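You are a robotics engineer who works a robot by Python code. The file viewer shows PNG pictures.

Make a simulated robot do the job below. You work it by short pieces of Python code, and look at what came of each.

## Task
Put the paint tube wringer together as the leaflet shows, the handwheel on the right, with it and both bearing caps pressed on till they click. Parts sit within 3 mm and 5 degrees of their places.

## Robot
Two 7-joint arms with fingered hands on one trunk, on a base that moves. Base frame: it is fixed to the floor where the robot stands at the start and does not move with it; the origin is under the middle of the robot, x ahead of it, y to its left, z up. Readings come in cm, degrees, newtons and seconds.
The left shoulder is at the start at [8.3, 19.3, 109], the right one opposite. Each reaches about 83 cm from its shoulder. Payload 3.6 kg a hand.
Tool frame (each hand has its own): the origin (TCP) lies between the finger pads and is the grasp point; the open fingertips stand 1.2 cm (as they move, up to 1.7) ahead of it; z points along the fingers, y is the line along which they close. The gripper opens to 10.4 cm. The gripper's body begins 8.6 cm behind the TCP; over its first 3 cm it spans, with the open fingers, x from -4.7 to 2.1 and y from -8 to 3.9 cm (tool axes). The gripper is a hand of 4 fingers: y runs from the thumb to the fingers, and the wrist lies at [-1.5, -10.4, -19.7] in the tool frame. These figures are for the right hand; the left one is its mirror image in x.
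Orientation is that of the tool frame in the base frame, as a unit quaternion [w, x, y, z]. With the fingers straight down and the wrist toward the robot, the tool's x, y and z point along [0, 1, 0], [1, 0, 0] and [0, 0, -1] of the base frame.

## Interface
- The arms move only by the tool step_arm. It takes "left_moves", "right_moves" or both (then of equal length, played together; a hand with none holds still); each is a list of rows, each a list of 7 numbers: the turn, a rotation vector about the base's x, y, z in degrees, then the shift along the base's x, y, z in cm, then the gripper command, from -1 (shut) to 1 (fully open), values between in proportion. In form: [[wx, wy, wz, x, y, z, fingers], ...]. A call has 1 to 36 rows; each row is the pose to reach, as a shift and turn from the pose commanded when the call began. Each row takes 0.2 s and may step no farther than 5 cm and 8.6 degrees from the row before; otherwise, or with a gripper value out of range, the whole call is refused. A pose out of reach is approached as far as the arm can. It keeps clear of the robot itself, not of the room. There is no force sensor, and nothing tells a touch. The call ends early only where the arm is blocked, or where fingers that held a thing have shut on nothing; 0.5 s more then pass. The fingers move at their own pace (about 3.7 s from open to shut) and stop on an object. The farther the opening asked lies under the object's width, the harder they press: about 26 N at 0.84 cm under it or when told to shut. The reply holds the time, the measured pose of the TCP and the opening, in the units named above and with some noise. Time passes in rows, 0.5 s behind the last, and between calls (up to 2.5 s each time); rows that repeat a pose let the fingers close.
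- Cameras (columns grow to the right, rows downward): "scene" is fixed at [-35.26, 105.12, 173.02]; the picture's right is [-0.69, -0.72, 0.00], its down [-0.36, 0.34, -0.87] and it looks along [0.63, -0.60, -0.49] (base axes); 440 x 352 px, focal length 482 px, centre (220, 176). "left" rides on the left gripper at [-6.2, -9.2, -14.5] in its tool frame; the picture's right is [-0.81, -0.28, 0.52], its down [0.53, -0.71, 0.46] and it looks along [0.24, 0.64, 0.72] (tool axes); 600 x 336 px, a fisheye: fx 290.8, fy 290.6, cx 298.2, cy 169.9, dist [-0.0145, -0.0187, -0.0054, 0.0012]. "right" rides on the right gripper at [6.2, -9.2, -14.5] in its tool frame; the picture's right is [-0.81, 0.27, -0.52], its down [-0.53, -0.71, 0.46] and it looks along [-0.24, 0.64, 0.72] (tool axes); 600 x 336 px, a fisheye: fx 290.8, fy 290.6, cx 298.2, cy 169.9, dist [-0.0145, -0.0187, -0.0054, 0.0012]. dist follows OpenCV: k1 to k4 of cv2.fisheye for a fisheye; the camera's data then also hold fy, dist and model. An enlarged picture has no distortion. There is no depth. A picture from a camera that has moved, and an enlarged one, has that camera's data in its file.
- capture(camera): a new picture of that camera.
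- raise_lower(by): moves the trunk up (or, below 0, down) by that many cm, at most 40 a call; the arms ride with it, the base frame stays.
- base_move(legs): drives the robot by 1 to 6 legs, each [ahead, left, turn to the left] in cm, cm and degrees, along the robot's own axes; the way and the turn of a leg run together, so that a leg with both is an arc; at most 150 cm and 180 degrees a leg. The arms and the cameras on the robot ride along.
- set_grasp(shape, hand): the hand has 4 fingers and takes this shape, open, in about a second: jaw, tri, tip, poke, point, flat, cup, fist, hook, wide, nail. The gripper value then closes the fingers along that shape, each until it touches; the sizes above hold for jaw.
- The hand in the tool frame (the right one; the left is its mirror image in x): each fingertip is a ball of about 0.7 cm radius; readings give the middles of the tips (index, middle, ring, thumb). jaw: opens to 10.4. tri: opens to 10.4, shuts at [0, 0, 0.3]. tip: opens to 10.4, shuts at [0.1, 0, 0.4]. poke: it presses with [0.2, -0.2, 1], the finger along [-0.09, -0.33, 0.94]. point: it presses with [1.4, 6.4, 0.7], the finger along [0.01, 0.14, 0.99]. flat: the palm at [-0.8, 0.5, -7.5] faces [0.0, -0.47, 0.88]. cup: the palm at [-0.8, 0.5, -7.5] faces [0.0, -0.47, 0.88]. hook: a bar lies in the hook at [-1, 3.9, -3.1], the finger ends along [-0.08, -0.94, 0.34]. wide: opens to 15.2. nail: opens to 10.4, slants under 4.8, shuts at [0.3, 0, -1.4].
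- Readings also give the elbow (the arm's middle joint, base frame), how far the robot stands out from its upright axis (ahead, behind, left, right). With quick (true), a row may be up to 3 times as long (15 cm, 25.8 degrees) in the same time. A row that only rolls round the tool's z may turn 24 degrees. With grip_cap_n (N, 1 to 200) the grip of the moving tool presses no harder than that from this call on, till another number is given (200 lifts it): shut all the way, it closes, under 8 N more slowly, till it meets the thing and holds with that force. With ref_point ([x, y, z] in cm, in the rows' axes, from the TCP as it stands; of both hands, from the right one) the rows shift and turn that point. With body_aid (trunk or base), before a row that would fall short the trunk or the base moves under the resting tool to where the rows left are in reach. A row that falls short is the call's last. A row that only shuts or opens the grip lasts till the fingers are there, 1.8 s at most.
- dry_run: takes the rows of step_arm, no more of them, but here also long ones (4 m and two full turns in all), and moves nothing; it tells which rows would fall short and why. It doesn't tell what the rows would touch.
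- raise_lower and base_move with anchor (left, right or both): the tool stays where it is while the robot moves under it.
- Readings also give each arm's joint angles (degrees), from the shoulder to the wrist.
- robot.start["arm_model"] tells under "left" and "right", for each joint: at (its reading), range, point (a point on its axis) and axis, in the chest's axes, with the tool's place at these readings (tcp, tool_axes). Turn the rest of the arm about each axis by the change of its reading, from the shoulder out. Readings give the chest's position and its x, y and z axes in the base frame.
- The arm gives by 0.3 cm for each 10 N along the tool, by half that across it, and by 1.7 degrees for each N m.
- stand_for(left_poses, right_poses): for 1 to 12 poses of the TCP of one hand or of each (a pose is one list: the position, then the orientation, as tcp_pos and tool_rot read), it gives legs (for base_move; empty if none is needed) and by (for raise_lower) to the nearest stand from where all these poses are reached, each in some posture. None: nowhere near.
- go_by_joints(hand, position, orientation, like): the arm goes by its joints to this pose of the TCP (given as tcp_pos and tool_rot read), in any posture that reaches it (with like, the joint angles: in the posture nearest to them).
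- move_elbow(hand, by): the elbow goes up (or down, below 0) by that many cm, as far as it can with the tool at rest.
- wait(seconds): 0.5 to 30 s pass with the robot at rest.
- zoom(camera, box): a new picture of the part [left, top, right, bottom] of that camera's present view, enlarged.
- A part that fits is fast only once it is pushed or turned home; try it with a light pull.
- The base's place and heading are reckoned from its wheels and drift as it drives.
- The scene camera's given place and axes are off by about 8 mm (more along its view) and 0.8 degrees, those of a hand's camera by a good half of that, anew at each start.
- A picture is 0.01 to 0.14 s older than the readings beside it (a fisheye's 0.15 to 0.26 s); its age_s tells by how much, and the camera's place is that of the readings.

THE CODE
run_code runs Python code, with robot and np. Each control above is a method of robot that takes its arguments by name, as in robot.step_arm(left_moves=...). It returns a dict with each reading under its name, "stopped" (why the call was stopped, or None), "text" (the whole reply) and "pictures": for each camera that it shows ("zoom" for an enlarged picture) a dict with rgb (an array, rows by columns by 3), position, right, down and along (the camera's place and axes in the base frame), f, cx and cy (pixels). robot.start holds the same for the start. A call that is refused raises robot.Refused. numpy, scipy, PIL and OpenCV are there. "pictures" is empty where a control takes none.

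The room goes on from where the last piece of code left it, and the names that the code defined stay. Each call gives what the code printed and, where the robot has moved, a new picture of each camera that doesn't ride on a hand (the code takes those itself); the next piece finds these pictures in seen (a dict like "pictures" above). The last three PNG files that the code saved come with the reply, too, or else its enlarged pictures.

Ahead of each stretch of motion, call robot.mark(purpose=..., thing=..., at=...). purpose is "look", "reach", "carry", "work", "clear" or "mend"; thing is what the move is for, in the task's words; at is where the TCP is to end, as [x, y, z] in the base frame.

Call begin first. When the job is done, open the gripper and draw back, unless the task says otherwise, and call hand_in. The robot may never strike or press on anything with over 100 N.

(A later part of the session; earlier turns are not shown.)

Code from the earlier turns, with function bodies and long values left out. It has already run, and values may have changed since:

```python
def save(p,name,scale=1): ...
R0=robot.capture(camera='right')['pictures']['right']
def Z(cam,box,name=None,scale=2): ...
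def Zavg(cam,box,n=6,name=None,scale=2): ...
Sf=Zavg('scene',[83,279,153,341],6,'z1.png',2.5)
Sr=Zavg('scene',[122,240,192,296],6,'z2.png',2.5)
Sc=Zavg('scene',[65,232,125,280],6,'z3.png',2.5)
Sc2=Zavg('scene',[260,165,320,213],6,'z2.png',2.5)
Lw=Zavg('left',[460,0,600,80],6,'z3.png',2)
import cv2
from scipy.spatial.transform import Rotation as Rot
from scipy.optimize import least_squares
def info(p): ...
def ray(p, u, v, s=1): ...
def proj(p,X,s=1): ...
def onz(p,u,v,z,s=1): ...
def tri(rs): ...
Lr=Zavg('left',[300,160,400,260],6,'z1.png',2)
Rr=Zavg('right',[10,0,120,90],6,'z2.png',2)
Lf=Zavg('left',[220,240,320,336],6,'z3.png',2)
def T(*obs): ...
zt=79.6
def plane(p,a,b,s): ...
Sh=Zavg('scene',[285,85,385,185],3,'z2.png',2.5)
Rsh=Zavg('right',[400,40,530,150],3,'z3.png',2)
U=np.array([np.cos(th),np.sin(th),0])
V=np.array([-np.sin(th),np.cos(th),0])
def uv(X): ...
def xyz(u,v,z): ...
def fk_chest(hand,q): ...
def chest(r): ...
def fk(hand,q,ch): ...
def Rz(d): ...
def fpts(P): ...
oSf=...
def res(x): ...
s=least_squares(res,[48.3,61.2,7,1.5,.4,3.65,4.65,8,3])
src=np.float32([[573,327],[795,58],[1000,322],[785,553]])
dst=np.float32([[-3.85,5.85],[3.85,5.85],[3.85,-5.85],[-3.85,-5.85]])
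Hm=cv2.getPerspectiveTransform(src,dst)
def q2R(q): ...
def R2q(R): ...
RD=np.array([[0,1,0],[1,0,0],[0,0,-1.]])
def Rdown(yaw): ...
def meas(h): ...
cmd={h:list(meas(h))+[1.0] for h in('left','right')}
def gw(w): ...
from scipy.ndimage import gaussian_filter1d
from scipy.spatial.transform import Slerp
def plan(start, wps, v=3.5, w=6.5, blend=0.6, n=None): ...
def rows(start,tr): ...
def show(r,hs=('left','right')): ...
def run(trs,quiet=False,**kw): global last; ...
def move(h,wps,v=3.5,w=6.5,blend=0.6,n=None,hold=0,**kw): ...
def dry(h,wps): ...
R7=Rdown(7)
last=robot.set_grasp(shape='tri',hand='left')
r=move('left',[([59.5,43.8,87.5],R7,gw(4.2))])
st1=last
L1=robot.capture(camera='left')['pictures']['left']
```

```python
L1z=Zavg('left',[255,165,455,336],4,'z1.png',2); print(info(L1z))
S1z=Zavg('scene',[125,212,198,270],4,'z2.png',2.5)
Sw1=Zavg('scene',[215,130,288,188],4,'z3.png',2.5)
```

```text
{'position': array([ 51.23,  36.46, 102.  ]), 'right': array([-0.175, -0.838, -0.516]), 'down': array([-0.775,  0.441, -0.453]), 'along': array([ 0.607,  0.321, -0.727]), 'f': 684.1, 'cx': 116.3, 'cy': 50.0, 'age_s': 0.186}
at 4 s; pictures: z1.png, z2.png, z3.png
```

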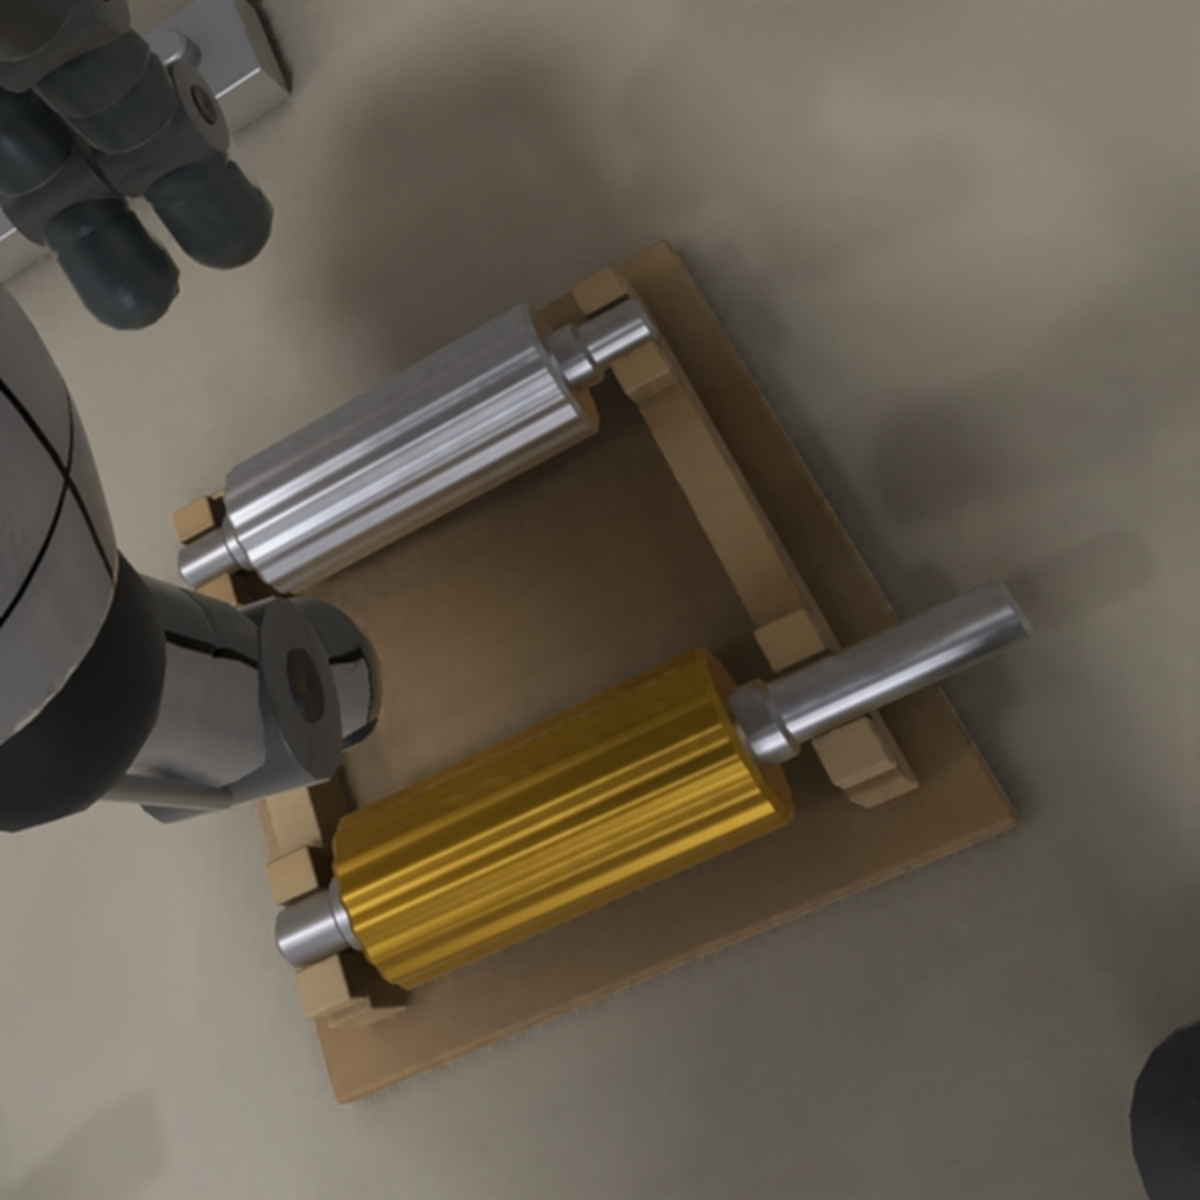

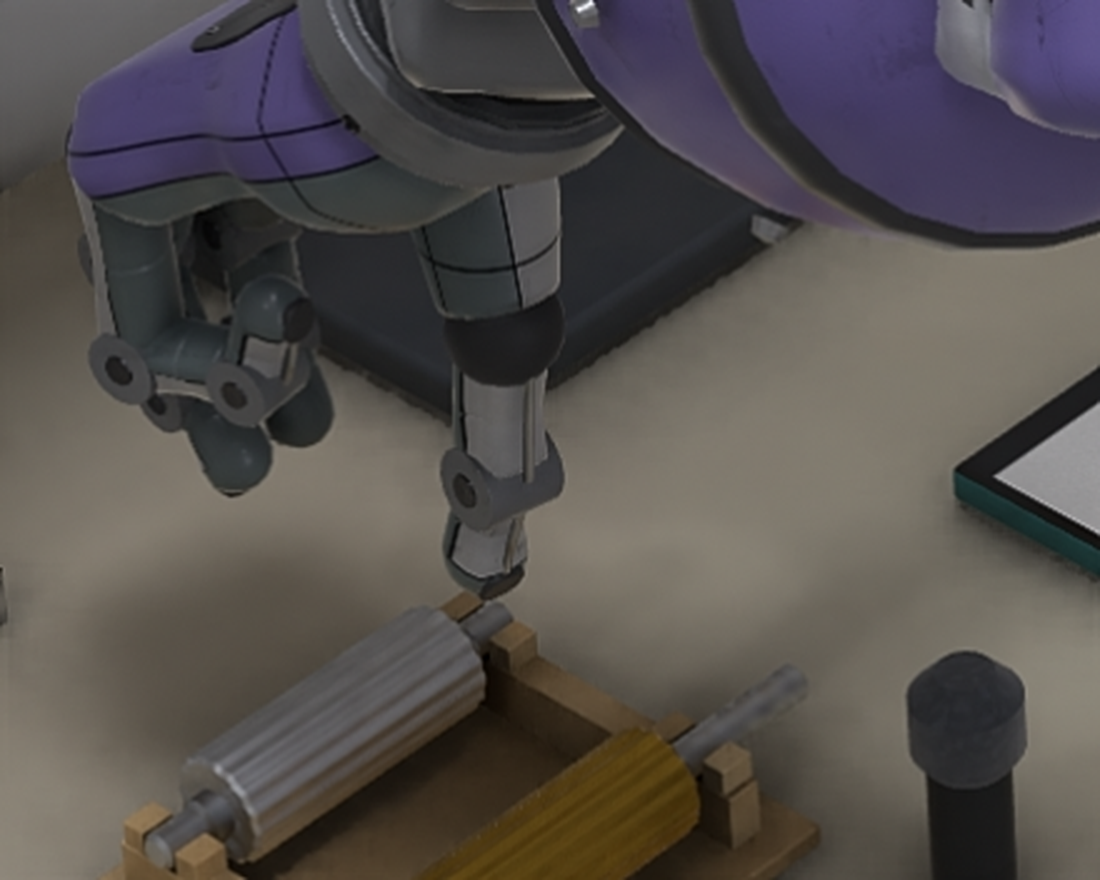

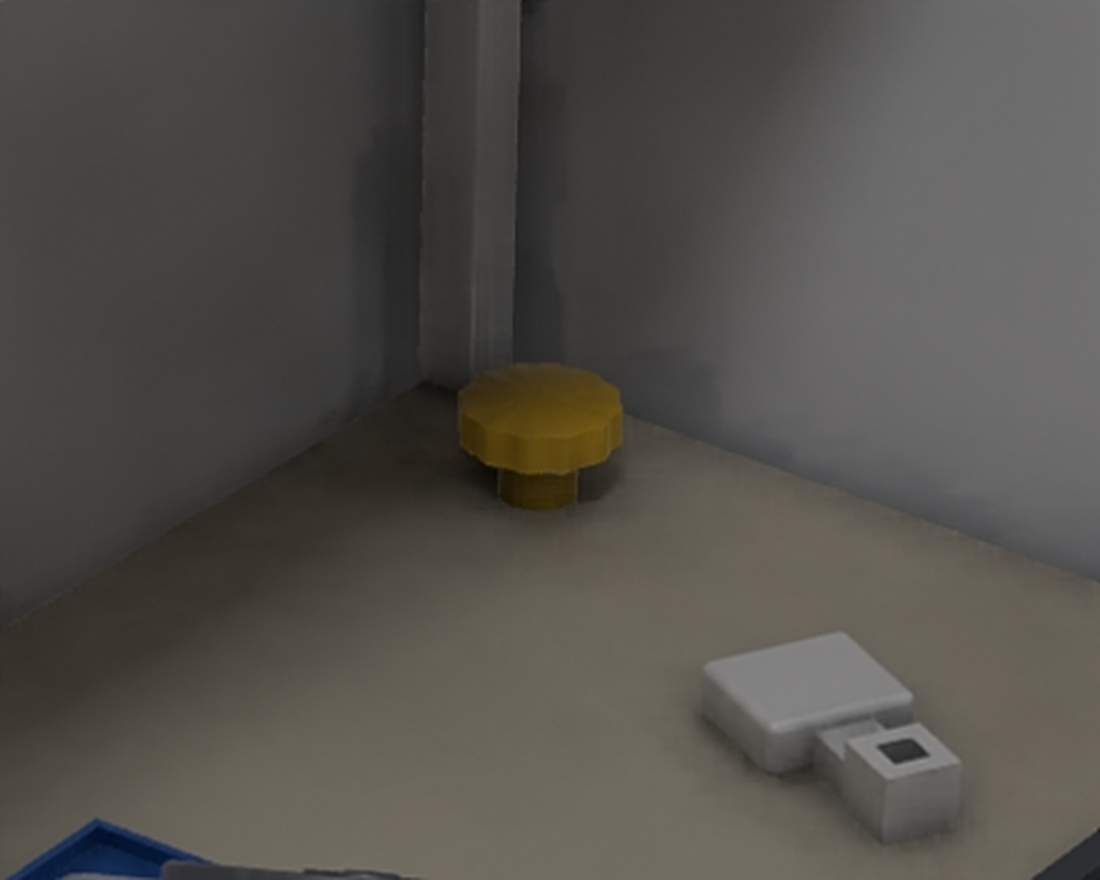

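```python
CE={'scene':np.zeros(6),'left':np.zeros(6),'right':np.zeros(6)}  # cam-frame shift cm, rotvec deg
def cor(p,cam,e=None):
    e=CE[cam] if e is None else e
    A=np.stack([p['right'],p['down'],p['along']],1)
    u_,_,v_=np.linalg.svd(A);A=u_@v_
    B=A@Rot.from_rotvec(e[3:],degrees=True).as_matrix()
    q=dict(p);q['position']=p['position']+A@e[:3];q['right'],q['down'],q['along']=B.T
    return q
OBS=[] # (cam,stop,pic,scale,name,u,v,sig)
def add(cam,stop,p,s,d,sig=2.5):
    for k,(u,v) in d.items(): OBS.append((cam,stop,p,s,k,u,v,sig))
KNOWN={}
def tips(st,h): return np.array(st[h+'_fingertips'])@q2R(st[h+'_tool_rot']).T+np.array(st[h+'_tcp_pos'])
add('scene','s',Sr,2.5,dict(tFL=(486,727),tFR=(902,420),tBL=(118,497),bR=(877,265),bL=(434,582),sL=(214,446),sR=(570,198)))
add('left','l0',Lr,2,dict(tFL=(333,1003),tFR=(888,603),tBL=(88,548),tBR=(576,181),bR=(861,411),bL=(263,843),sL=(114,562),sR=(551,240),boomFR=(117,61)))
add('right','r0',Rr,2,dict(tFL=(474,958),tFR=(724,1080),tBR=(843,1014),bR=(771,1059),bL=(511,918),sL=(618,885),sR=(805,995),scR=(259,873),tabRF=(265,900),tabRB=(322,888),wh=(254,626),boomFR=(836,905),cap1=(779,797)),2)
add('scene','s',Sf,2.5,dict(scR=(857,304),tabRF=(938,320),tabRB=(856,264),tabLF=(256,836),wh=(46,218),scL=(254,757)))
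add('scene','s',Sc,2.5,dict(boomFR=(1097,320),cap1=(472,380)))
add('left','l0',Lf,2,dict(scR=(987,350),tabRF=(1068,384),tabRB=(1014,271),tabLF=(386,858)))
add('left','l1',L1z,2,dict(tFL=(337,1099),tFR=(1013,817),tBR=(665,240),bR=(1011,608),bL=(290,936),sL=(190,566),sR=(645,318),boomFR=(262,69)),3)
add('left','l1',L1z,2,dict(i1=(222,216),m1=(127,278)),5)
add('scene','s',S1z,2.5,dict(i1=(297,413),m1=(236,459),t1=(484,560)),3)
add('scene','s',Sh,2.5,dict(ri0=(229,692),rt0=(530,803),shT=(150,27),shB=(150,62)),3)
add('right','r0',Rsh,2,dict(shT=(826,825),shB=(771,854)),3)
add('right','r0',R0,2,dict(ri0=(622,316)),3)
add('scene','s',Sc2,2.5,dict(cap2=(577,577),lh=(274,266)))
add('left','l0',Lw,2,dict(cap2=(820,1030),lh=(667,916),wheel=(489,798)))
add('scene','s',Sw1,2.5,dict(wheel=(540,399),lh=(903,751)))
t=tips(st1,'left');KNOWN.update(i1=t[0],m1=t[1],t1=t[3]);t=tips(robot.start,'right');KNOWN.update(ri0=t[0],rt0=t[3])
def BA(verbose=True):
    global PT,SE
    names=sorted({o[4] for o in OBS}); names=[n for n in names if n in KNOWN or len({o[1] for o in OBS if o[4]==n})>1]
    ob=[o for o in OBS if o[4] in names]
    stops=sorted({o[1] for o in ob if o[0]!='scene'})
    X0=np.array([KNOWN[n] if n in KNOWN else tri([ray(o[2],o[5],o[6],o[3]) for o in ob if o[4]==n])[0] for n in names])
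    cams=list(CE); groups={}
    for o in ob: groups.setdefault(id(o[2]),[]).append(o)
    def f(x):
        E=dict(zip(cams,x[:18].reshape(3,6)));Sx=dict(zip(stops,x[18:18+6*len(stops)].reshape(-1,6)));X=dict(zip(names,x[18+6*len(stops):].reshape(-1,3)))
        r=[]
        for g in groups.values():
            o=g[0];p=cor(o[2],o[0],E[o[0]]+Sx.get(o[1],0))
            r.append(((proj(p,np.array([X[a[4]] for a in g]),o[3])-np.array([a[5:7] for a in g]))/np.array([[a[7]] for a in g])).ravel())
        r.append(E['scene']/[.5,.5,1,.5,.5,.5]);r.append(E['left']/[.25,.25,.5,.27,.27,.27]);r.append(E['right']/[.25,.25,.5,.27,.27,.27])
        for s_ in stops: r.append(Sx[s_]/[.03,.03,.03,.06,.06,.06])
        for n in names:
            if n in KNOWN:r.append((X[n]-KNOWN[n])/.08)
        r.append(np.array([X['tFL'][2]-X['tFR'][2],X['tFL'][2]-X['tBL'][2],X['tBR'][2]-X['tFR'][2],X['cap1'][2]-X['cap2'][2],X['tabLF'][2]-X['tabRF'][2],(X['wheel'][2]-X['tFL'][2]-2.5)/4])/.04)
        return np.concatenate(r)
    s=least_squares(f,np.r_[np.zeros(18+6*len(stops)),X0.ravel()],loss='soft_l1')
    for c,e in zip(cams,s.x[:18].reshape(3,6)): CE[c]=e
    SE=dict(zip(stops,s.x[18:18+6*len(stops)].reshape(-1,6)))
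    PT=dict(zip(names,s.x[18+6*len(stops):].reshape(-1,3)))
    sd=np.sqrt(np.diag(np.linalg.inv(s.jac.T@s.jac)))
    print(CE,'\nsd',sd[:18].reshape(3,6),'rms',np.std(s.fun),SE)
    if verbose:
        for n,d in zip(names,sd[18+6*len(stops):].reshape(-1,3)): print(n,PT[n],d)
BA()
print((PT['sL']+PT['sR'])/2,PT['sL']-PT['sR'],PT['bL']-PT['bR'])
```

```text
{'scene': array([-0.645,  0.3  , -0.779, -0.155,  0.031,  0.49 ]), 'left': array([ 0.205, -0.337,  0.681,  0.366, -0.248,  0.119]), 'right': array([-0.012, -0.054,  0.884, -0.337,  0.119, -0.002])} 
sd [[0.445 0.404 0.272 0.158 0.174 0.116]
 [0.099 0.097 0.11  0.137 0.127 0.166]
 [0.129 0.151 0.167 0.241 0.154 0.144]] rms 0.6006518008545588 {'l0': array([ 0.005, -0.004,  0.012,  0.02 ,  0.001,  0.012]), 'l1': array([-0.003,  0.001, -0.011, -0.009, -0.011, -0.006]), 'r0': array([-0.   , -0.001,  0.002, -0.011,  0.005, -0.   ])}
bL [54.651 48.028 80.367] [0.088 0.077 0.108]
bR [55.932 36.543 80.348] [0.09  0.071 0.106]
boomFR [71.063 45.362 79.484] [0.116 0.08  0.124]
cap1 [76.849 53.904 79.717] [0.162 0.103 0.146]
cap2 [ 54.087 -15.505  79.713] [0.232 0.276 0.151]
i1 [62.374 43.359 87.091] [0.066 0.062 0.068]
lh [ 66.201 -20.532  79.789] [0.979 1.214 0.915]
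m1 [62.121 45.017 87.026] [0.068 0.067 0.071]
ri0 [ 41.263  -0.453 103.667] [0.076 0.074 0.08 ]
rt0 [ 29.517  -1.13  103.816] [0.076 0.085 0.085]
sL [60.598 48.683 80.406] [0.101 0.087 0.138]
sR [61.659 39.493 80.313] [0.101 0.071 0.124]
scR [50.364 54.718 78.827] [0.095 0.084 0.118]
shB [ 71.766 -33.22  110.543] [0.64  0.667 0.295]
shT [ 72.177 -33.543 111.899] [0.62  0.647 0.279]
t1 [56.433 43.398 86.943] [0.12  0.07  0.164]
tBL [62.458 49.724 78.544] [0.103 0.079 0.105]
tBR [63.663 38.901 78.543] [0.106 0.075 0.108]
tFL [52.615 48.554 78.538] [0.086 0.078 0.1  ]
tFR [53.864 37.786 78.539] [0.089 0.074 0.102]
tabLF [47.492 69.803 78.421] [0.112 0.096 0.122]
tabRB [51.598 53.899 78.456] [0.097 0.083 0.119]
tabRF [49.309 53.615 78.418] [0.095 0.085 0.118]
wh [61.125 65.634 81.028] [0.123 0.094 0.128]
wheel [ 84.424 -26.484  81.041] [0.409 0.37  0.189]
[61.128 44.088 80.359] [-1.06   9.191  0.093] [-1.281 11.485  0.019]
at 4 s; pictures: none, as the robot has not moved
```

```python
R67=Rdown(6.6)
cS=(PT['sL']+PT['sR'])/2
r=move('left',[(cS-0.5*V+[0,0,2.9],R67,gw(3.8))],v=2.5)
st2=last
L2z=Zavg('left',[245,145,455,336],4,'z1.png',2)
S2z=Zavg('scene',[120,222,193,280],4,'z2.png',2.5)
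R2z=Zavg('right',[45,0,115,62],4,'z3.png',2)
for n in('sL','sR','bL','bR','tFL','tFR','tBR'): print(n,proj(cor(L2z,'left'),PT[n],2))
t=tips(st2,'left'); print(proj(cor(L2z,'left'),t,2),proj(cor(S2z,'scene'),t,2.5),proj(cor(R2z,'right'),t,2))
```

```text
t 5.3 stopped: None chest [6.62, -0.0, 110.07] base [-0.18, -0.15, 0.1]
left tcp [61.24 43.52 83.24] uv [65.899 36.078 83.24 ] err [ 0.053 -0.071 -0.019] rerr [-0.009  0.162 -0.114] w 3.79
  q [-25.5, 122.4, 28.5, 81.2, 94.2, -26.0, 30.0] elbow uv [ 30.24   41.596 116.38 ] tips [[-0.81, 2.62, 0.45], [0.92, 2.66, 0.39], [2.42, -0.69, -5.53], [-0.01, -2.73, 0.26]]
sL [[ 95.366 677.777]]
sR [[607.564 386.938]]
bL [[ 183.274 1127.257]]
bR [[1041.904  740.314]]
tFL [[ 252.925 1316.944]]
tFR [[1045.394  994.3  ]]
tBR [[636.428 300.176]]
[[ 278.258  291.877]
 [ 181.943  347.816]
 [-188.109  471.805]
 [ 339.089  661.244]] [[358.508 394.951]
 [292.059 434.12 ]
 [323.977 294.837]
 [514.913 514.426]] [[936.461 616.426]
 [867.2   571.477]
 [620.145 303.629]
 [741.267 648.427]]
at 5 s; pictures: scene, z1.png, z2.png, z3.png
```

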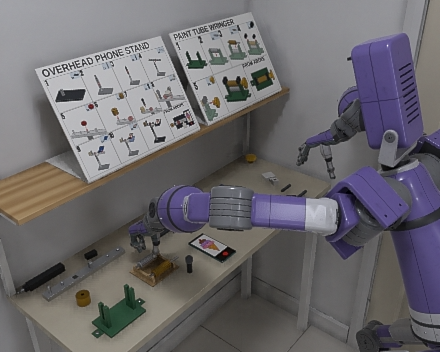

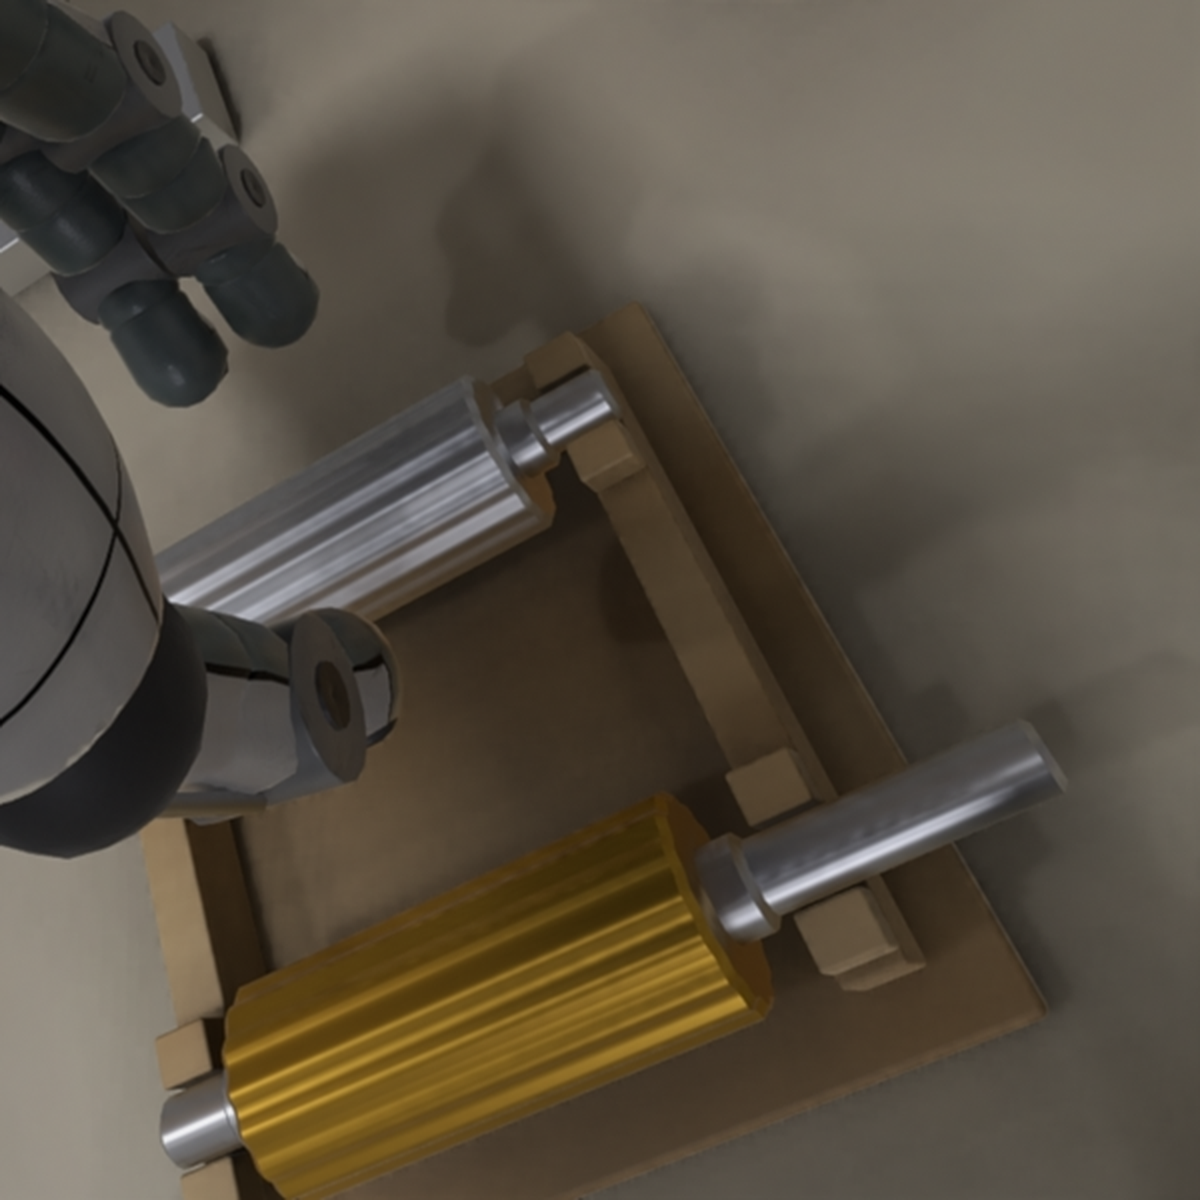

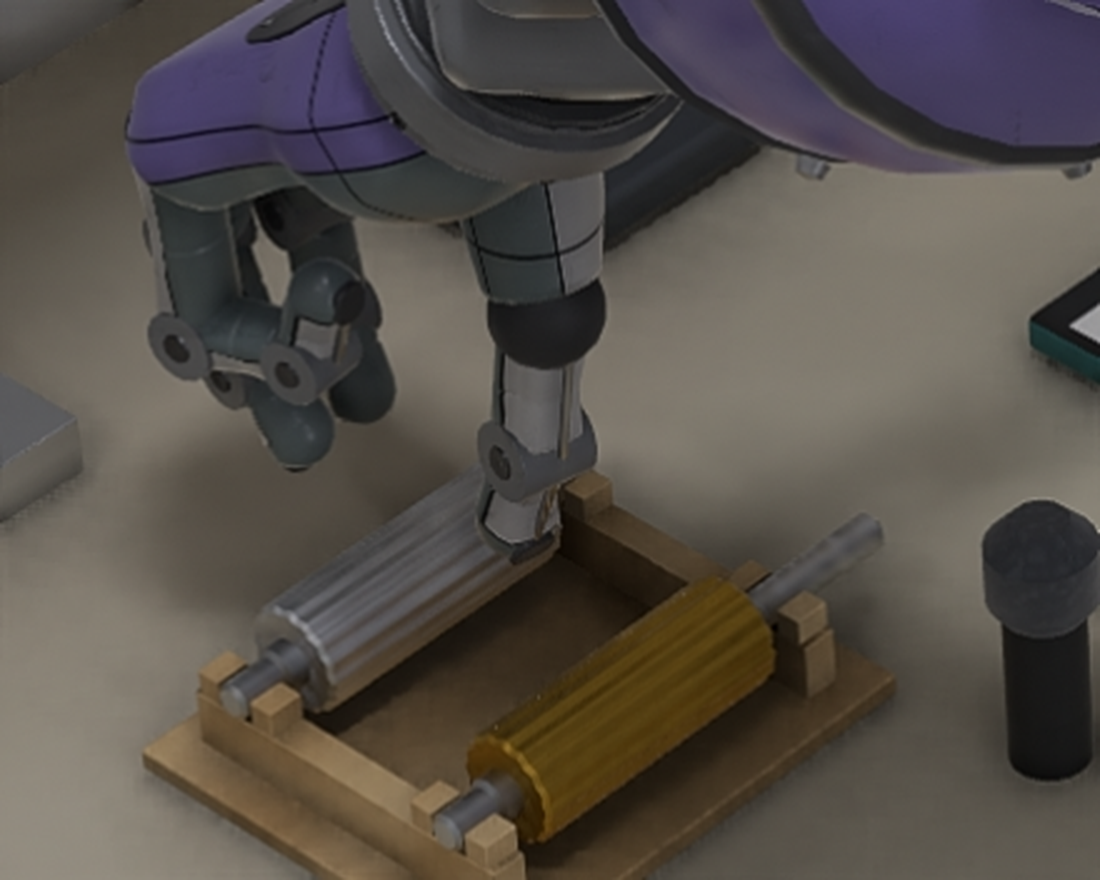

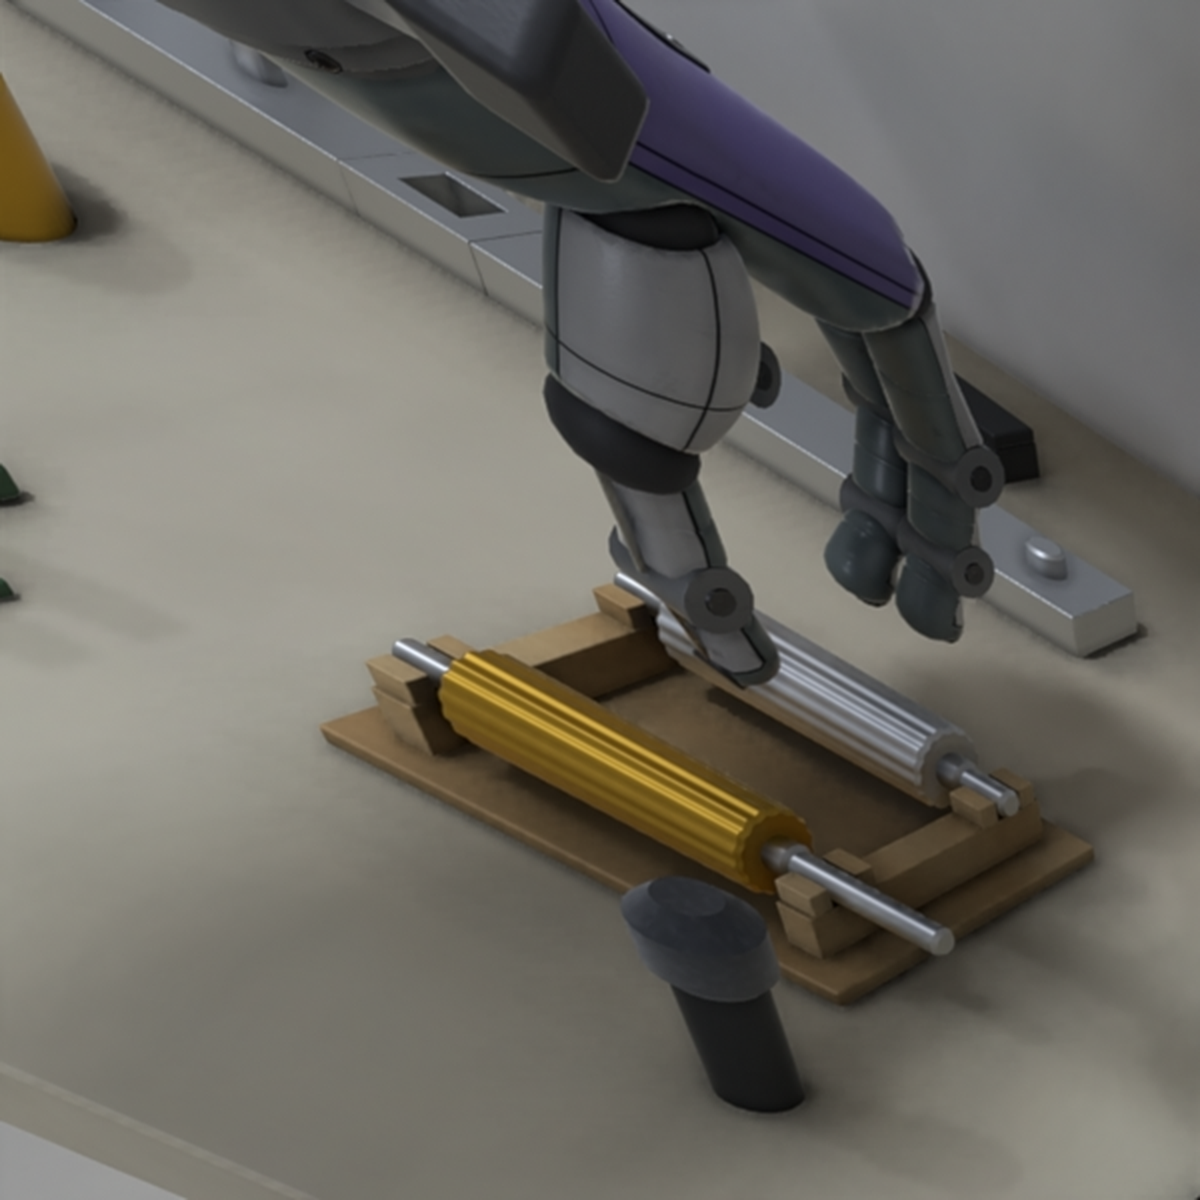

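```python
add('left','l2',L2z,2,dict(sR=(606,392),bL=(178,1131),bR=(1047,755),tFR=(1044,1008),tBR=(637,304),boomFR=(201,115)),3)
add('left','l2',L2z,2,dict(i2=(272,296),m2=(178,357)),5)
add('scene','s',S2z,2.5,dict(i2=(363,390),m2=(300,434),t2=(518,520),bL=(447,832),sL=(233,699),tBL=(143,755),tFR=(895,677)),3)
add('right','r0',R2z,2,dict(i2=(930,607),m2=(862,566),t2=(738,650)),5)
add('right','r0',R2z,2,dict(sR=(1009,802),bR=(942,941),bL=(401,650),sL=(621,581),tFL=(321,729),tFR=(842,992),tBR=(1090,847),boomFR=(1072,620)),2.5)
t=tips(st2,'left');KNOWN.update(i2=t[0],m2=t[1],t2=t[3])
BA()
print((PT['sL']+PT['sR'])/2,PT['sL']-PT['sR'],PT['bL']-PT['bR'])
```

```text
{'scene': array([-0.322,  0.175, -0.805, -0.202, -0.106,  0.509]), 'left': array([ 0.246, -0.439,  0.805,  0.256, -0.28 ,  0.061]), 'right': array([-0.069, -0.11 ,  0.979, -0.44 ,  0.101,  0.076])} 
sd [[0.383 0.373 0.242 0.144 0.148 0.11 ]
 [0.073 0.079 0.086 0.134 0.112 0.153]
 [0.129 0.146 0.148 0.21  0.143 0.135]] rms 0.6416509744325357 {'l0': array([ 0.003, -0.005,  0.005,  0.042,  0.007,  0.037]), 'l1': array([-0.009,  0.023, -0.028, -0.037, -0.012,  0.007]), 'l2': array([ 0.008, -0.02 ,  0.022,  0.006, -0.005, -0.043]), 'r0': array([-0.001, -0.001,  0.002, -0.012,  0.005,  0.004])}
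bL [54.72  48.029 80.321] [0.062 0.054 0.071]
bR [55.996 36.518 80.293] [0.066 0.051 0.078]
boomFR [71.185 45.371 79.38 ] [0.086 0.06  0.097]
cap1 [77.021 53.909 79.614] [0.135 0.083 0.115]
cap2 [ 54.238 -15.524  79.609] [0.212 0.247 0.122]
i1 [62.409 43.356 87.082] [0.067 0.054 0.062]
i2 [63.921 42.998 82.882] [0.062 0.053 0.081]
lh [ 66.406 -20.581  79.646] [0.924 1.147 0.869]
m1 [62.159 45.017 87.016] [0.072 0.057 0.063]
m2 [63.726 44.709 82.866] [0.07  0.057 0.064]
ri0 [ 41.264  -0.43  103.655] [0.077 0.073 0.077]
rt0 [ 29.524  -1.125 103.815] [0.074 0.082 0.084]
sL [60.652 48.699 80.339] [0.071 0.056 0.078]
sR [61.746 39.493 80.248] [0.07 0.05 0.09]
scR [50.435 54.702 78.767] [0.072 0.065 0.09 ]
shB [ 72.162 -33.571 110.319] [0.604 0.617 0.269]
shT [ 72.559 -33.88  111.689] [0.58  0.594 0.253]
t1 [56.455 43.408 86.947] [0.102 0.069 0.155]
t2 [58.509 43.201 82.908] [0.063 0.054 0.08 ]
tBL [62.527 49.735 78.479] [0.078 0.057 0.076]
tBR [63.731 38.897 78.49 ] [0.074 0.053 0.077]
tFL [52.68  48.543 78.48 ] [0.062 0.058 0.07 ]
tFR [53.938 37.777 78.485] [0.064 0.052 0.07 ]
tabLF [47.545 69.794 78.36 ] [0.091 0.076 0.093]
tabRB [51.671 53.885 78.397] [0.075 0.065 0.091]
tabRF [49.38  53.598 78.357] [0.073 0.067 0.089]
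wh [61.245 65.63  80.947] [0.097 0.073 0.096]
wheel [ 84.546 -26.381  80.984] [0.38  0.346 0.175]
[61.199 44.096 80.293] [-1.094  9.206  0.091] [-1.276 11.51   0.029]
at 5 s; pictures: none, as the robot has not moved
```

```python
cS=(PT['sL']+PT['sR'])/2
g=cS-0.55*V+0.03*U+[0,0,0.15]
tr=plan(cmd['left'],[(g,Rdown(6.85),gw(3.5))],v=1.5)
tr+=[(tr[-1][0],tr[-1][1],-1)]*2
r=run({'left':tr},grip_cap_n=12)
st3=last
L3z=Zavg('left',[245,135,455,336],2,'z1.png',2)
R3z=Zavg('right',[45,0,115,62],2,'z3.png',2)
S3z=Zavg('scene',[120,228,193,286],2,'z2.png',2.5)
```

```text
t 8.3 stopped: None chest [6.63, -0.0, 110.07] base [-0.18, -0.15, 0.1]
left tcp [61.32 43.44 80.23] uv [65.969 35.989 80.23 ] err [ 0.027 -0.113 -0.213] rerr [-0.019  0.323  0.282] w 1.79
  q [-29.7, 124.0, 27.8, 79.8, 91.9, -22.0, 33.9] elbow uv [ 30.737  41.286 115.1  ] tips [[-0.98, 1.63, 0.4], [0.9, 1.63, 0.4], [2.52, -0.68, -6.1], [0.01, -1.68, 0.29]]
at 8 s; pictures: scene, z1.png, z3.png, z2.png
```

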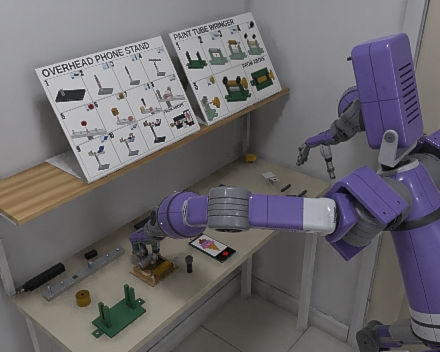

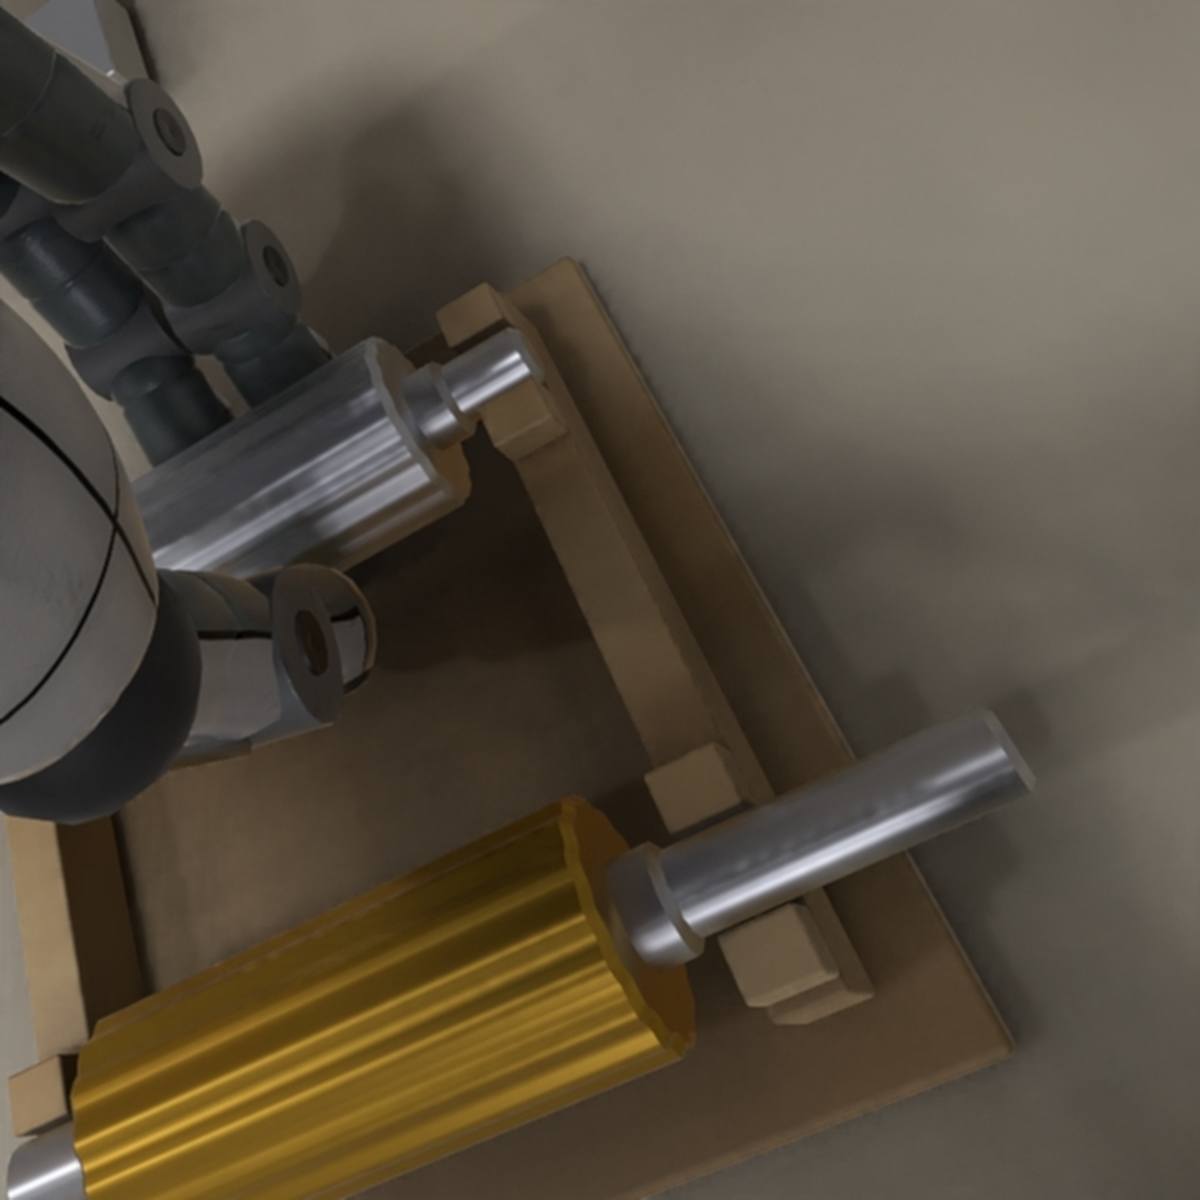

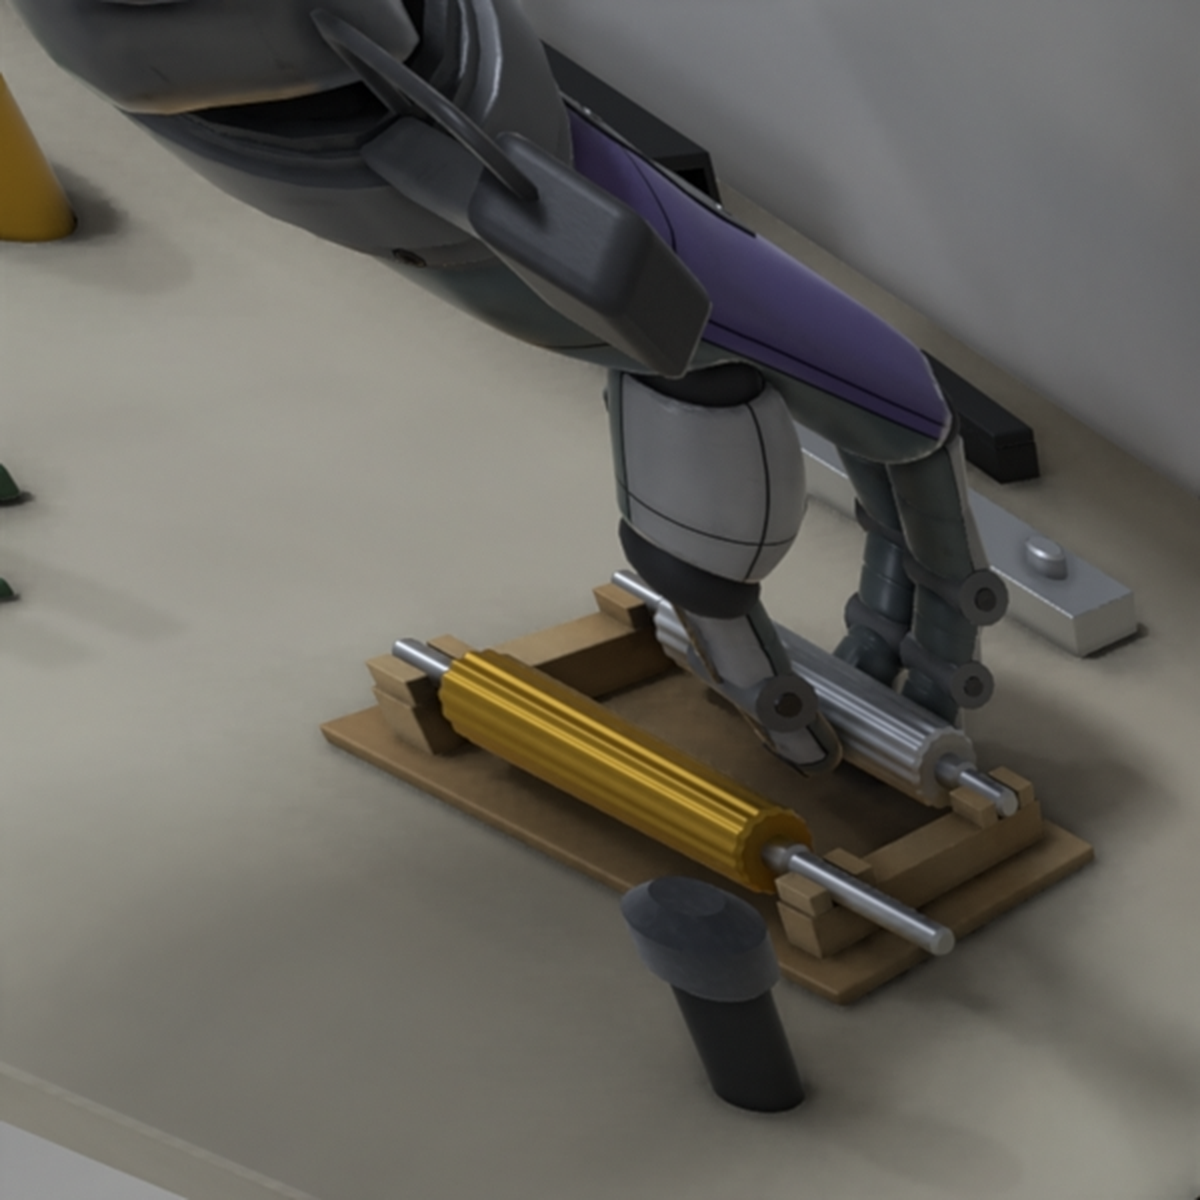

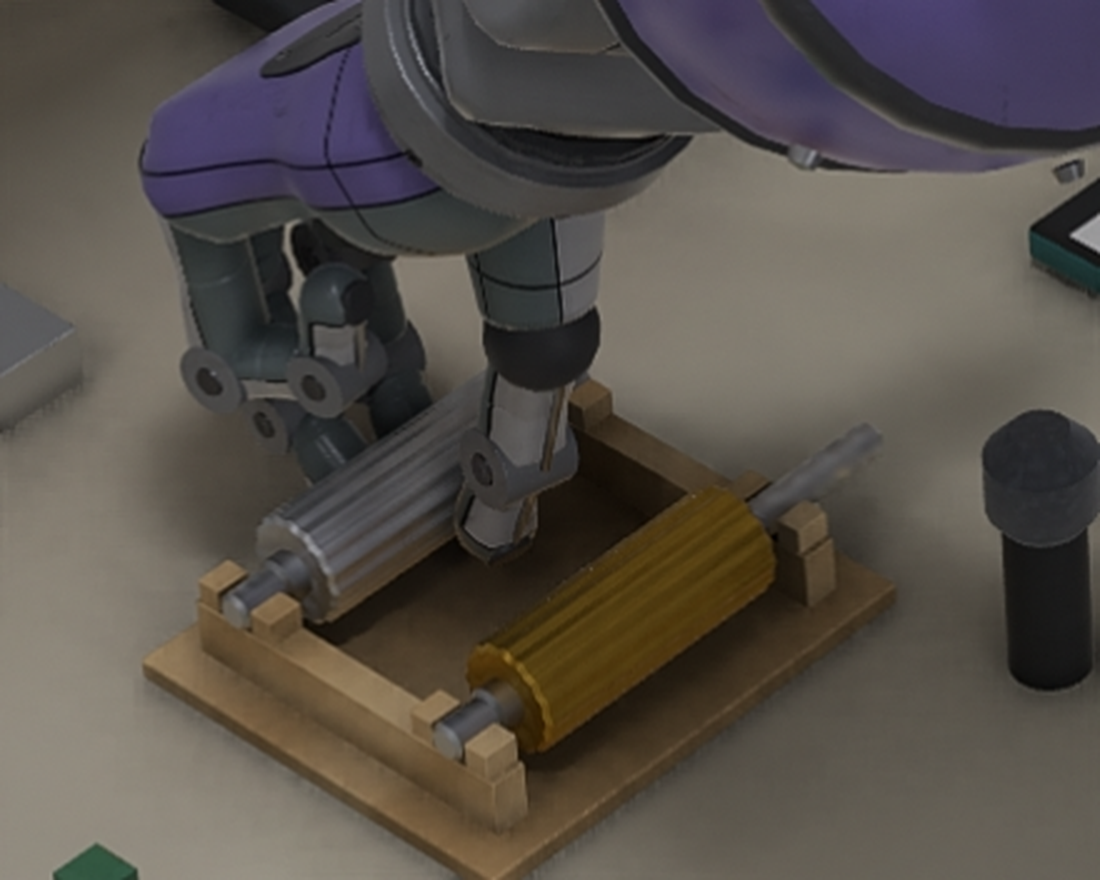

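```python
zt=78.07
def res(x):
    F=fpts(list(x[3:])+[0.7]); R=Rz(x[2]); p=cor(Sf,'scene')
    return np.concatenate([proj(p,R@np.array(F[k])+[x[0],x[1],zt],2.5)[0]-oSf[k] for k in oSf])
s=least_squares(res,[49.6,61.7,7,1.5,.4,3.65,4.65,8,3]); print(s.x,np.std(s.fun))
scL=onz(cor(Sf,'scene'),254,757,PT['scR'][2],2.5); print(scL,(scL+PT['scR'])/2,scL-PT['scR'])
Fc=np.array([s.x[0],s.x[1],zt])
tgt=Fc-0.65*V+[0,0,8.9]
robot.mark(purpose='carry',thing='steel roller',at=[float(a) for a in Fc-0.65*V+[0,0,3.4]])
p0=cmd['left'][0]
r=move('left',[(p0+[0,0,5],None,None),(p0+[-3,4,8.3],None,None),(tgt+[1,-1.5,1.6],Rdown(7),None),(tgt,None,None)],v=3,blend=0.5)
st4=last
L4=robot.capture(camera='left')['pictures']['left']
L4z=Zavg('left',[255,145,415,305],3,'z1.png',2)
R4z=Zavg('right',[0,0,50,55],3,'z3.png',2); print(info(R4z))
S4z=Zavg('scene',[80,265,153,323],3,'z2.png',2.5)
```

```text
[49.758 61.766  6.616  1.515  0.416  3.71   4.699  7.504  3.099] 0.7648882975023128
[48.781 69.015 78.767] [49.608 61.859 78.767] [-1.654 14.313  0.   ]
t 11.2 stopped: None chest [6.62, -0.0, 110.07] base [-0.18, -0.15, 0.1]
left tcp [49.78 61.15 87.06] uv [56.574 54.925 87.06 ] err [-0.054  0.03   0.09 ] rerr [-0.01   0.162  0.057] w 1.95
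  q [-5.5, 94.5, 29.0, 71.2, 104.9, -45.7, -13.7] elbow uv [ 18.505  48.502 110.37 ] tips [[-0.98, 1.63, 0.4], [0.83, 1.57, 0.41], [2.49, -0.43, -6.61], [-0.15, -1.66, 0.36]]
{'position': array([ 26.4 ,   5.17, 118.56]), 'right': array([ 0.275, -0.81 ,  0.518]), 'down': array([-0.715, -0.532, -0.454]), 'along': array([ 0.643, -0.245, -0.725]), 'f': 393.2, 'cx': 843.0, 'cy': 843.0, 'age_s': 0.235}
at 11 s; pictures: scene, z1.png, z3.png, z2.png
```

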